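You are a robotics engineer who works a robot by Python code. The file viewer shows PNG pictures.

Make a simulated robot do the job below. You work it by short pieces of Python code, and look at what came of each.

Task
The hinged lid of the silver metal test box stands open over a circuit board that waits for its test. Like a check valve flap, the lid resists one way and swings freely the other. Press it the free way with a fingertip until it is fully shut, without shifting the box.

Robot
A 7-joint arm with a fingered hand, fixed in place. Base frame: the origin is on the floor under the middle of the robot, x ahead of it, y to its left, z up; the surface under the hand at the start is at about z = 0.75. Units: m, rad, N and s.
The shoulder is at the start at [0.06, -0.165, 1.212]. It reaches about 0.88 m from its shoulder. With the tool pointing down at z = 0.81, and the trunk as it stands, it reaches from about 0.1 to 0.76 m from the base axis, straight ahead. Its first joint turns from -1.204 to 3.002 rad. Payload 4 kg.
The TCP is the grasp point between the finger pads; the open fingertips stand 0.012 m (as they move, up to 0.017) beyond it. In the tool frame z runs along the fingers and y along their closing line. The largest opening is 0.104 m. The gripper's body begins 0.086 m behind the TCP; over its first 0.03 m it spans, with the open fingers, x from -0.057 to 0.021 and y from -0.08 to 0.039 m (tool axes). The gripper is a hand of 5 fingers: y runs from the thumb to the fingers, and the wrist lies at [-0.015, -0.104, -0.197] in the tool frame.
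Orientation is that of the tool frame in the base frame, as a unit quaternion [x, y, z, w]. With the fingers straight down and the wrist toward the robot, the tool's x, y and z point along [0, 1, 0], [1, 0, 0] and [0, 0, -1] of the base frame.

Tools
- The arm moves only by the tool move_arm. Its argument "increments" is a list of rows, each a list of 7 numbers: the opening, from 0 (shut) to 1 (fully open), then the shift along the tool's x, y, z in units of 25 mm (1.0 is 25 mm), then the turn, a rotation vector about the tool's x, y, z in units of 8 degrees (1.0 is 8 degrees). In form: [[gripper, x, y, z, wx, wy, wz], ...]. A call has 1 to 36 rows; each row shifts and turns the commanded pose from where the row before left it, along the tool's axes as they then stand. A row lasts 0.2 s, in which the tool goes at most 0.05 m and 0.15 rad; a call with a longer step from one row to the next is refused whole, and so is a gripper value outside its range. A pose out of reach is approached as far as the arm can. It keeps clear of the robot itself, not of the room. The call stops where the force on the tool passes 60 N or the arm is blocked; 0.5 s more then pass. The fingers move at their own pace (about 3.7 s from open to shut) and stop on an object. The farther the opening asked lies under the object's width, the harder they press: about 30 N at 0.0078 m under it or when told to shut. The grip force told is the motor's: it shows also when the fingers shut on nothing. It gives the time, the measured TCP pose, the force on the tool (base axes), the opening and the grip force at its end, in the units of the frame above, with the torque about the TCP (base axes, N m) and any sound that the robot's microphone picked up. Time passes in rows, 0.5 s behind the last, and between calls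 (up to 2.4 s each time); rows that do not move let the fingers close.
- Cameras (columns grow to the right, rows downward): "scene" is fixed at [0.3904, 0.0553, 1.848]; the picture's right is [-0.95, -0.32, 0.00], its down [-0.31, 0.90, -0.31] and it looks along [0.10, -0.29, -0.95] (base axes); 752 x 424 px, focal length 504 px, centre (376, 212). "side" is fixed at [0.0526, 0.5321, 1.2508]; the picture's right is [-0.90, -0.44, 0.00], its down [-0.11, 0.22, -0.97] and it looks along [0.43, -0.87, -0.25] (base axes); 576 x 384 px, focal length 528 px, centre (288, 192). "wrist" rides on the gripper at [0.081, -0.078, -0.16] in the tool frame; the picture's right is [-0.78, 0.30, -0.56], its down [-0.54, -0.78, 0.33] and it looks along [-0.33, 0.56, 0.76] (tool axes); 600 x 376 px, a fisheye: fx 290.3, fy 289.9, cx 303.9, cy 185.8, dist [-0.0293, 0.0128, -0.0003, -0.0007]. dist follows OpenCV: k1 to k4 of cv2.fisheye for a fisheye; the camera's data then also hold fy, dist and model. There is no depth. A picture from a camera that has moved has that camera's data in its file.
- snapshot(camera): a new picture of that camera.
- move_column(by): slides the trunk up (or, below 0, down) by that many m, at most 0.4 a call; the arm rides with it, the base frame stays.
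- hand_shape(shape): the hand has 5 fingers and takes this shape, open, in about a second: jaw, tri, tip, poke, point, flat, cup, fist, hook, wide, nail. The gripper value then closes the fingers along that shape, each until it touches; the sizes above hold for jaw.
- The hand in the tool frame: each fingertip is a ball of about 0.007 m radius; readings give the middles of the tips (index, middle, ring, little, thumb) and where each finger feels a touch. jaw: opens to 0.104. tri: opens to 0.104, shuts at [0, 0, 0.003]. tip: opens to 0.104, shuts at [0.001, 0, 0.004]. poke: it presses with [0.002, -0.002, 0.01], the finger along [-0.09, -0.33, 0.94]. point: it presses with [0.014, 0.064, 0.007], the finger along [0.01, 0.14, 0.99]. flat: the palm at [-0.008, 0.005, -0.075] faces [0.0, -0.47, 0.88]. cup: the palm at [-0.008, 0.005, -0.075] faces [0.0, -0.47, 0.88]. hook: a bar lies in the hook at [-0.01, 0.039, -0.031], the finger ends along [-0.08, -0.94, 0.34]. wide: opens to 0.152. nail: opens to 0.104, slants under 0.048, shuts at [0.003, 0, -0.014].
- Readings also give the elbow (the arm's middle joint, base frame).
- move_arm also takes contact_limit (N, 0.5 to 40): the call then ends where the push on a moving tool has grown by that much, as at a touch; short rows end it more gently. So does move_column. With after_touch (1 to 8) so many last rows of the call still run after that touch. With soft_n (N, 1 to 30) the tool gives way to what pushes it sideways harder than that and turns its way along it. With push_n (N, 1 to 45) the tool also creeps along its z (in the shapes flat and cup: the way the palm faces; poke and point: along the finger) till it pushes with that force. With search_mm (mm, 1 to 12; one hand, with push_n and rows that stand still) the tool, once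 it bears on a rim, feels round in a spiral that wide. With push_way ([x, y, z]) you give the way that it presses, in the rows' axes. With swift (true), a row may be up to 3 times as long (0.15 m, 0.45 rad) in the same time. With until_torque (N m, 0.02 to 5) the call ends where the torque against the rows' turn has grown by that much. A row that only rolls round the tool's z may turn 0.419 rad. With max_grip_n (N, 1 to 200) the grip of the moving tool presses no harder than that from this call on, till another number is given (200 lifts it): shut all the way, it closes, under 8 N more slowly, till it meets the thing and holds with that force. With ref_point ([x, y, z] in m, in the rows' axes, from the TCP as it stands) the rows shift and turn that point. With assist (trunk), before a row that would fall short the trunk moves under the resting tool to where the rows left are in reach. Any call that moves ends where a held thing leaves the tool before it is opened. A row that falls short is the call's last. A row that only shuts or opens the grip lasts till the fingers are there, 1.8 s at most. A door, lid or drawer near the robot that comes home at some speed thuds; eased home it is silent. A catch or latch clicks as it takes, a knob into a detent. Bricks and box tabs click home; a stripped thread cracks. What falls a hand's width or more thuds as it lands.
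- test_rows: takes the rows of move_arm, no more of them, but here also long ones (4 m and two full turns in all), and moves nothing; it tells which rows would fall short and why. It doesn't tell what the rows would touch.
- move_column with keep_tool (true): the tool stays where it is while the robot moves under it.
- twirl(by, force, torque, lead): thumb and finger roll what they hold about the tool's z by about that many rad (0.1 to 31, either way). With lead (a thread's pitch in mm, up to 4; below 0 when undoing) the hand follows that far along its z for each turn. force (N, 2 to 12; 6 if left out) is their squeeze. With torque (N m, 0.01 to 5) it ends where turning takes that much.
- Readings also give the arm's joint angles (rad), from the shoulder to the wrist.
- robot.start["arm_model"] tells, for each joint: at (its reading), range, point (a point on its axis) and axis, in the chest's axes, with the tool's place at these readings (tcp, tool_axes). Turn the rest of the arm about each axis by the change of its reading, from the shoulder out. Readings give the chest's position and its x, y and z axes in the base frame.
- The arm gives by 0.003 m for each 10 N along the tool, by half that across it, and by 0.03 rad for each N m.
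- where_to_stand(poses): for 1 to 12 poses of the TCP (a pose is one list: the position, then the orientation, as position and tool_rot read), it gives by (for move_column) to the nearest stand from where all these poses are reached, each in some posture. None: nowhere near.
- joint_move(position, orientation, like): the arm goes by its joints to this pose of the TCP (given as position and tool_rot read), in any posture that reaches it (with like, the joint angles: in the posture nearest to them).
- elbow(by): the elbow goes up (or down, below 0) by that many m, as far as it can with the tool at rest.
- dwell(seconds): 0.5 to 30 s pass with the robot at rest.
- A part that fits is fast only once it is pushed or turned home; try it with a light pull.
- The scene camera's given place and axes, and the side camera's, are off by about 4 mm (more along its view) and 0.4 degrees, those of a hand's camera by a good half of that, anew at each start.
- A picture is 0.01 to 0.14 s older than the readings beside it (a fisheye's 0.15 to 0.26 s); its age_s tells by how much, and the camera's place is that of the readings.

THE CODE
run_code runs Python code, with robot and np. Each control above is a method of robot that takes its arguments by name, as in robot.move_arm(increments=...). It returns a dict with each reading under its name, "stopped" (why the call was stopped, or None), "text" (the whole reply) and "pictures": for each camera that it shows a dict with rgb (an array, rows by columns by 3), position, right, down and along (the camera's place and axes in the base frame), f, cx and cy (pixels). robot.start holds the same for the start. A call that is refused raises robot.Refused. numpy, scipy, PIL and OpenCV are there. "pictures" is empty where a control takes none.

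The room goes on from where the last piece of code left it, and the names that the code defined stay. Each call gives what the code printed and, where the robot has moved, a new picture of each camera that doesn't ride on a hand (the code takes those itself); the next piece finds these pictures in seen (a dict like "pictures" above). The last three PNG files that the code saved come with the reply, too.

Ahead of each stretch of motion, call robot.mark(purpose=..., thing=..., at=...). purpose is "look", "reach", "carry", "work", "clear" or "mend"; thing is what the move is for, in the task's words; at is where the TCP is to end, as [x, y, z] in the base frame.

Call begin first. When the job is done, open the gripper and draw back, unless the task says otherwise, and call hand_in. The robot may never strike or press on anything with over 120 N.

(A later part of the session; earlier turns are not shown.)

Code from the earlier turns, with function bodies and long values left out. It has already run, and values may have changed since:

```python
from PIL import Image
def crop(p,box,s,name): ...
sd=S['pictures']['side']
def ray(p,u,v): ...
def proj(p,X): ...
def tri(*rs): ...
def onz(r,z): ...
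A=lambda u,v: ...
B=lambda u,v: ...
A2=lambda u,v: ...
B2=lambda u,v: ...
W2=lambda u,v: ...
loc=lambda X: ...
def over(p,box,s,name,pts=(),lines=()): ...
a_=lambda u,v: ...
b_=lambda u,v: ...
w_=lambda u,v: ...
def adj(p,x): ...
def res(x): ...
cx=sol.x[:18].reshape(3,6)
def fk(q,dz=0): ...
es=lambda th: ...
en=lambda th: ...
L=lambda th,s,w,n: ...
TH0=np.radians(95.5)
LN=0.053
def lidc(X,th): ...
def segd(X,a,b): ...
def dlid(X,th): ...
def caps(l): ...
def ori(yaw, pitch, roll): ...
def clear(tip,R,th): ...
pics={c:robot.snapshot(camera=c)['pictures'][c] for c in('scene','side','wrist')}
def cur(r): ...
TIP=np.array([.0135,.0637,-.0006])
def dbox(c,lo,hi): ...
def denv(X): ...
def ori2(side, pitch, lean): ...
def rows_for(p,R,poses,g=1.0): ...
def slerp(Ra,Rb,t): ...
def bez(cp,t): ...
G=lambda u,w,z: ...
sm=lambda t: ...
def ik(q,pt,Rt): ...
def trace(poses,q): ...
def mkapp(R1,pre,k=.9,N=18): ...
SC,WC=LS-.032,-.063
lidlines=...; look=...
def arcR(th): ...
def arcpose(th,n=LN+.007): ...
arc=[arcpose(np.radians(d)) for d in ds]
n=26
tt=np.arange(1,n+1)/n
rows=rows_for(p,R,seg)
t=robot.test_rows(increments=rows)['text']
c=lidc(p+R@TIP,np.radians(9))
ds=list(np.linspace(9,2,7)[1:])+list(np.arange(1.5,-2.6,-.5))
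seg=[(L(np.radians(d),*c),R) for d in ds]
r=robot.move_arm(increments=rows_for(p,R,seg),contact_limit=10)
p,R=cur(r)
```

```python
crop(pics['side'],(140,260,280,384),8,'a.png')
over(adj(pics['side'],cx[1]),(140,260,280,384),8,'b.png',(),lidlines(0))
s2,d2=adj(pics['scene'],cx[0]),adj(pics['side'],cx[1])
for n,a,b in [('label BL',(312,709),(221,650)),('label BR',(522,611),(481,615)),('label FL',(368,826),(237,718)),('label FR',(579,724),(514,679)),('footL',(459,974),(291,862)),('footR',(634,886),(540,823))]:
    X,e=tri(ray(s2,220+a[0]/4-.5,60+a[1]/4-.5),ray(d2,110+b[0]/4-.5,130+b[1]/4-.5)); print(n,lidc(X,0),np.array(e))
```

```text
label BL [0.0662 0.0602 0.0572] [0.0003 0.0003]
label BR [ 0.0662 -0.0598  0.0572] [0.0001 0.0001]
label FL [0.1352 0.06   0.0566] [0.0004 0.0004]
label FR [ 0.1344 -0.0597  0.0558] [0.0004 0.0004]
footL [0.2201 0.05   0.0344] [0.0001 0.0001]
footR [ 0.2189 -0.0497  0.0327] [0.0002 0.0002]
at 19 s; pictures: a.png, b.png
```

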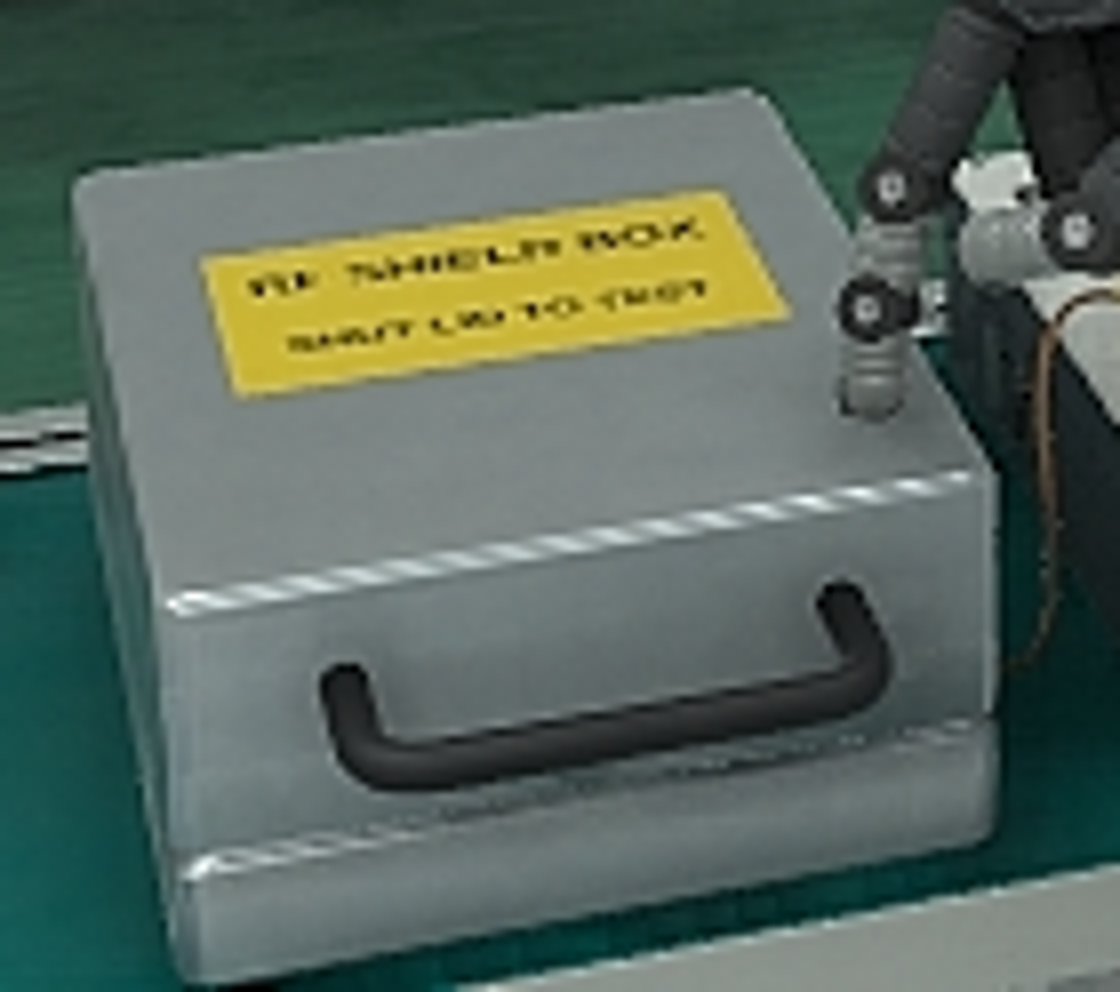

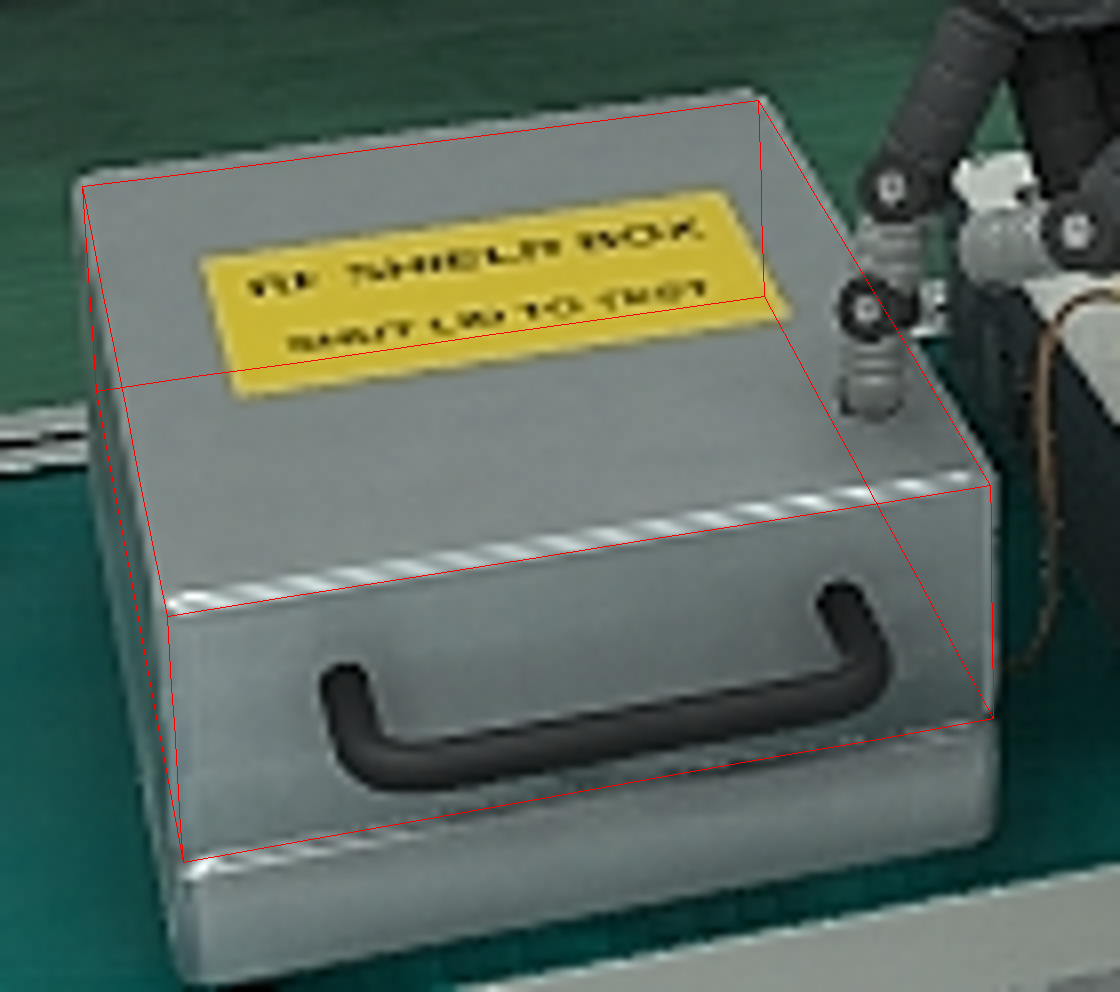

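```python
shut=pics['side']['rgb'].copy()
tip=p+R@TIP; end=tip+np.array([-.02,-.06,.15])
seg=[(bez([tip,tip+[0,0,.09],end],sm(i/9)),R) for i in range(1,10)]; rows=rows_for(p,R,seg)
t=robot.test_rows(increments=rows)['text']; print(t,clear(*seg[-1],0))
if t.startswith('every row'):
    robot.mark(purpose="clear",thing="lid of the silver test box",at=list(map(float,end-R@TIP)))
    r=robot.move_arm(increments=rows); print(r['text']); p,R=cur(r)
    now=robot.snapshot(camera='side')['pictures']['side']['rgb']
    Image.fromarray(np.hstack([x[260:384,140:280] for x in(sd['rgb'],shut,now)])).resize((1680,496),Image.BICUBIC).save('a.png')
```

```text
every row is in reach
fingertips at the last pose, as now bent (base frame): [[0.444, -0.219, 0.993], [0.393, -0.266, 1.055], [0.392, -0.283, 1.055], [0.393, -0.295, 1.054], [0.42, -0.227, 1.027]] [0.1729 0.1927 0.2359 0.1641 0.32  ]
t: 21.9
position: [0.3838, -0.2385, 1.0028]
tool_rot: [0.669, 0.709, 0.021, -0.222]
wrist_force: [0.2, 0.1, 0.0]
torque: [0.0, -0.05, -0.03]
width: 0.0003
grasp_force: 0.1
shape: point
fingertips: [[0.0138, 0.0627, -0.0002], [-0.0085, -0.0067, -0.0579], [-0.0245, -0.0097, -0.0636], [-0.0376, -0.0101, -0.0671], [0.0188, 0.0299, -0.0266]]
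joint angles: [0.679, 1.595, -0.716, 2.253, 1.604, -1.04, 0.712]
elbow: [0.0749, -0.5045, 1.2168]
joints allow a turn about the tool's z of: [2.618, -3.491]
trunk travel left (down, up): [-0.707, 0.203]
chest position: [0.0008, -0.0041, 1.2114]
chest axes: [[1.0, 0.0, -0.0012], [0.0, 1.0, 0.0037], [0.0012, -0.0037, 1.0]]
at 22 s; pictures: scene, side, a.png
```

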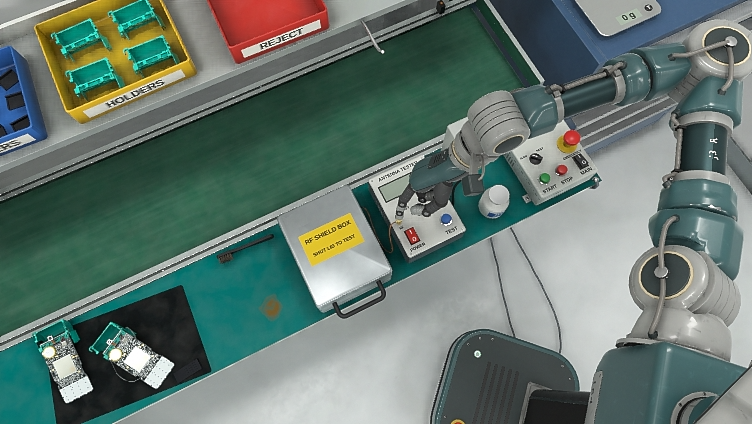

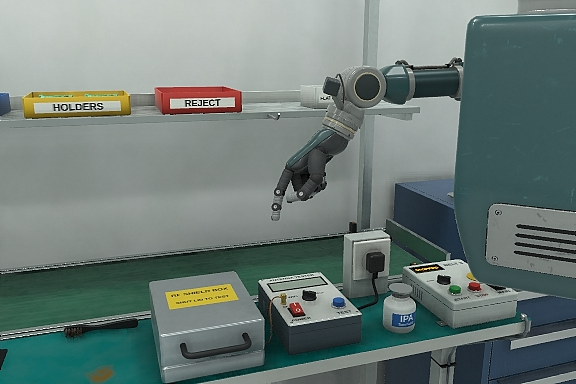

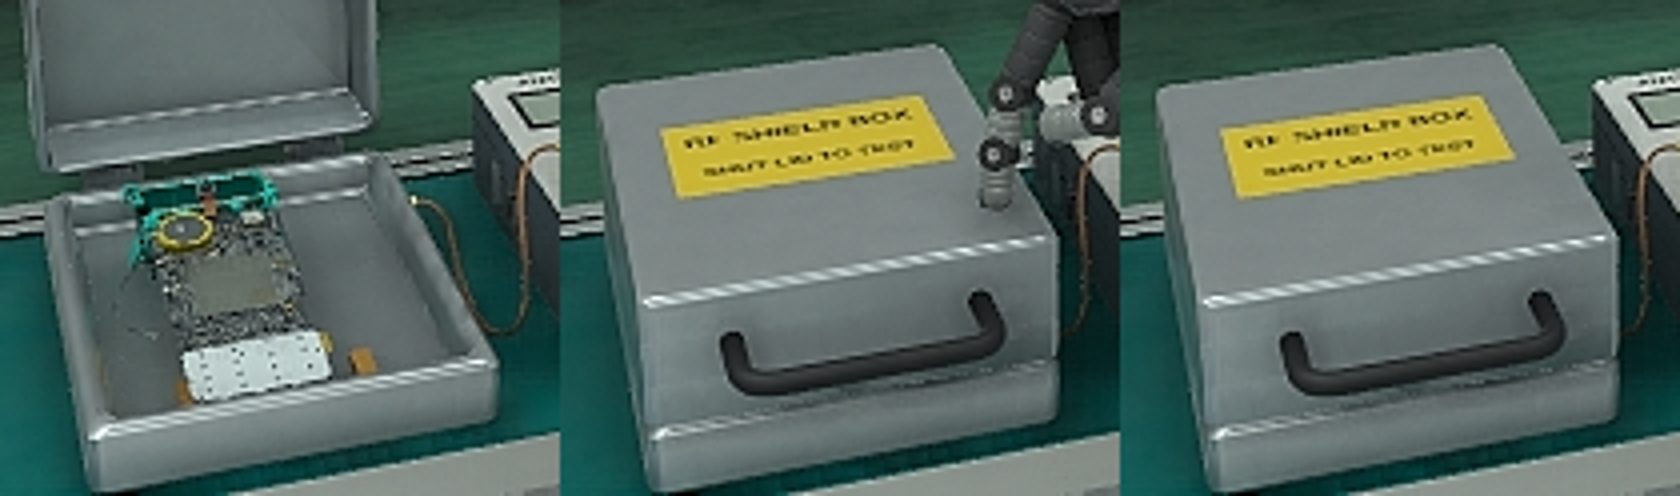

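```python
robot.mark(purpose="clear",thing="lid of the silver test box",at=list(map(float,p)))
r=robot.hand_shape(shape="jaw"); print(r['text'])
```

```text
t: 22.8
position: [0.3837, -0.2382, 1.0026]
tool_rot: [0.669, 0.709, 0.02, -0.222]
wrist_force: [-0.4, 0.7, 0.2]
torque: [-0.03, 0.0, 0.01]
width: 0.0969
grasp_force: 0.0
shape: jaw
fingertips: [[0.007, 0.0583, 0.003], [-0.0125, 0.0523, 0.0054], [-0.0281, 0.0504, 0.0019], [-0.0454, 0.0468, -0.0137], [0.0013, -0.0559, 0.0031]]
joint angles: [0.679, 1.595, -0.716, 2.253, 1.604, -1.04, 0.712]
elbow: [0.0749, -0.5045, 1.2168]
trunk travel left (down, up): [-0.707, 0.203]
chest position: [0.0008, -0.0041, 1.2114]
chest axes: [[1.0, 0.0, -0.0012], [0.0, 1.0, 0.0037], [0.0012, -0.0037, 1.0]]
at 23 s; pictures: scene, side
```

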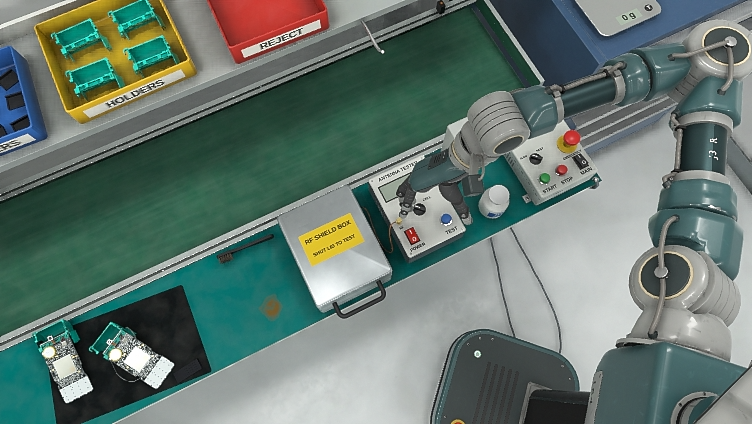

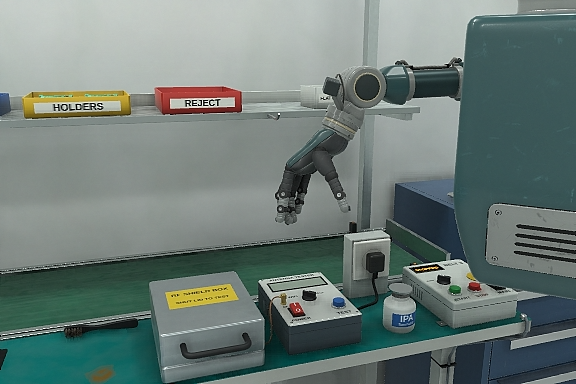

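Request:
hand_in()

```text
Handed in.
```

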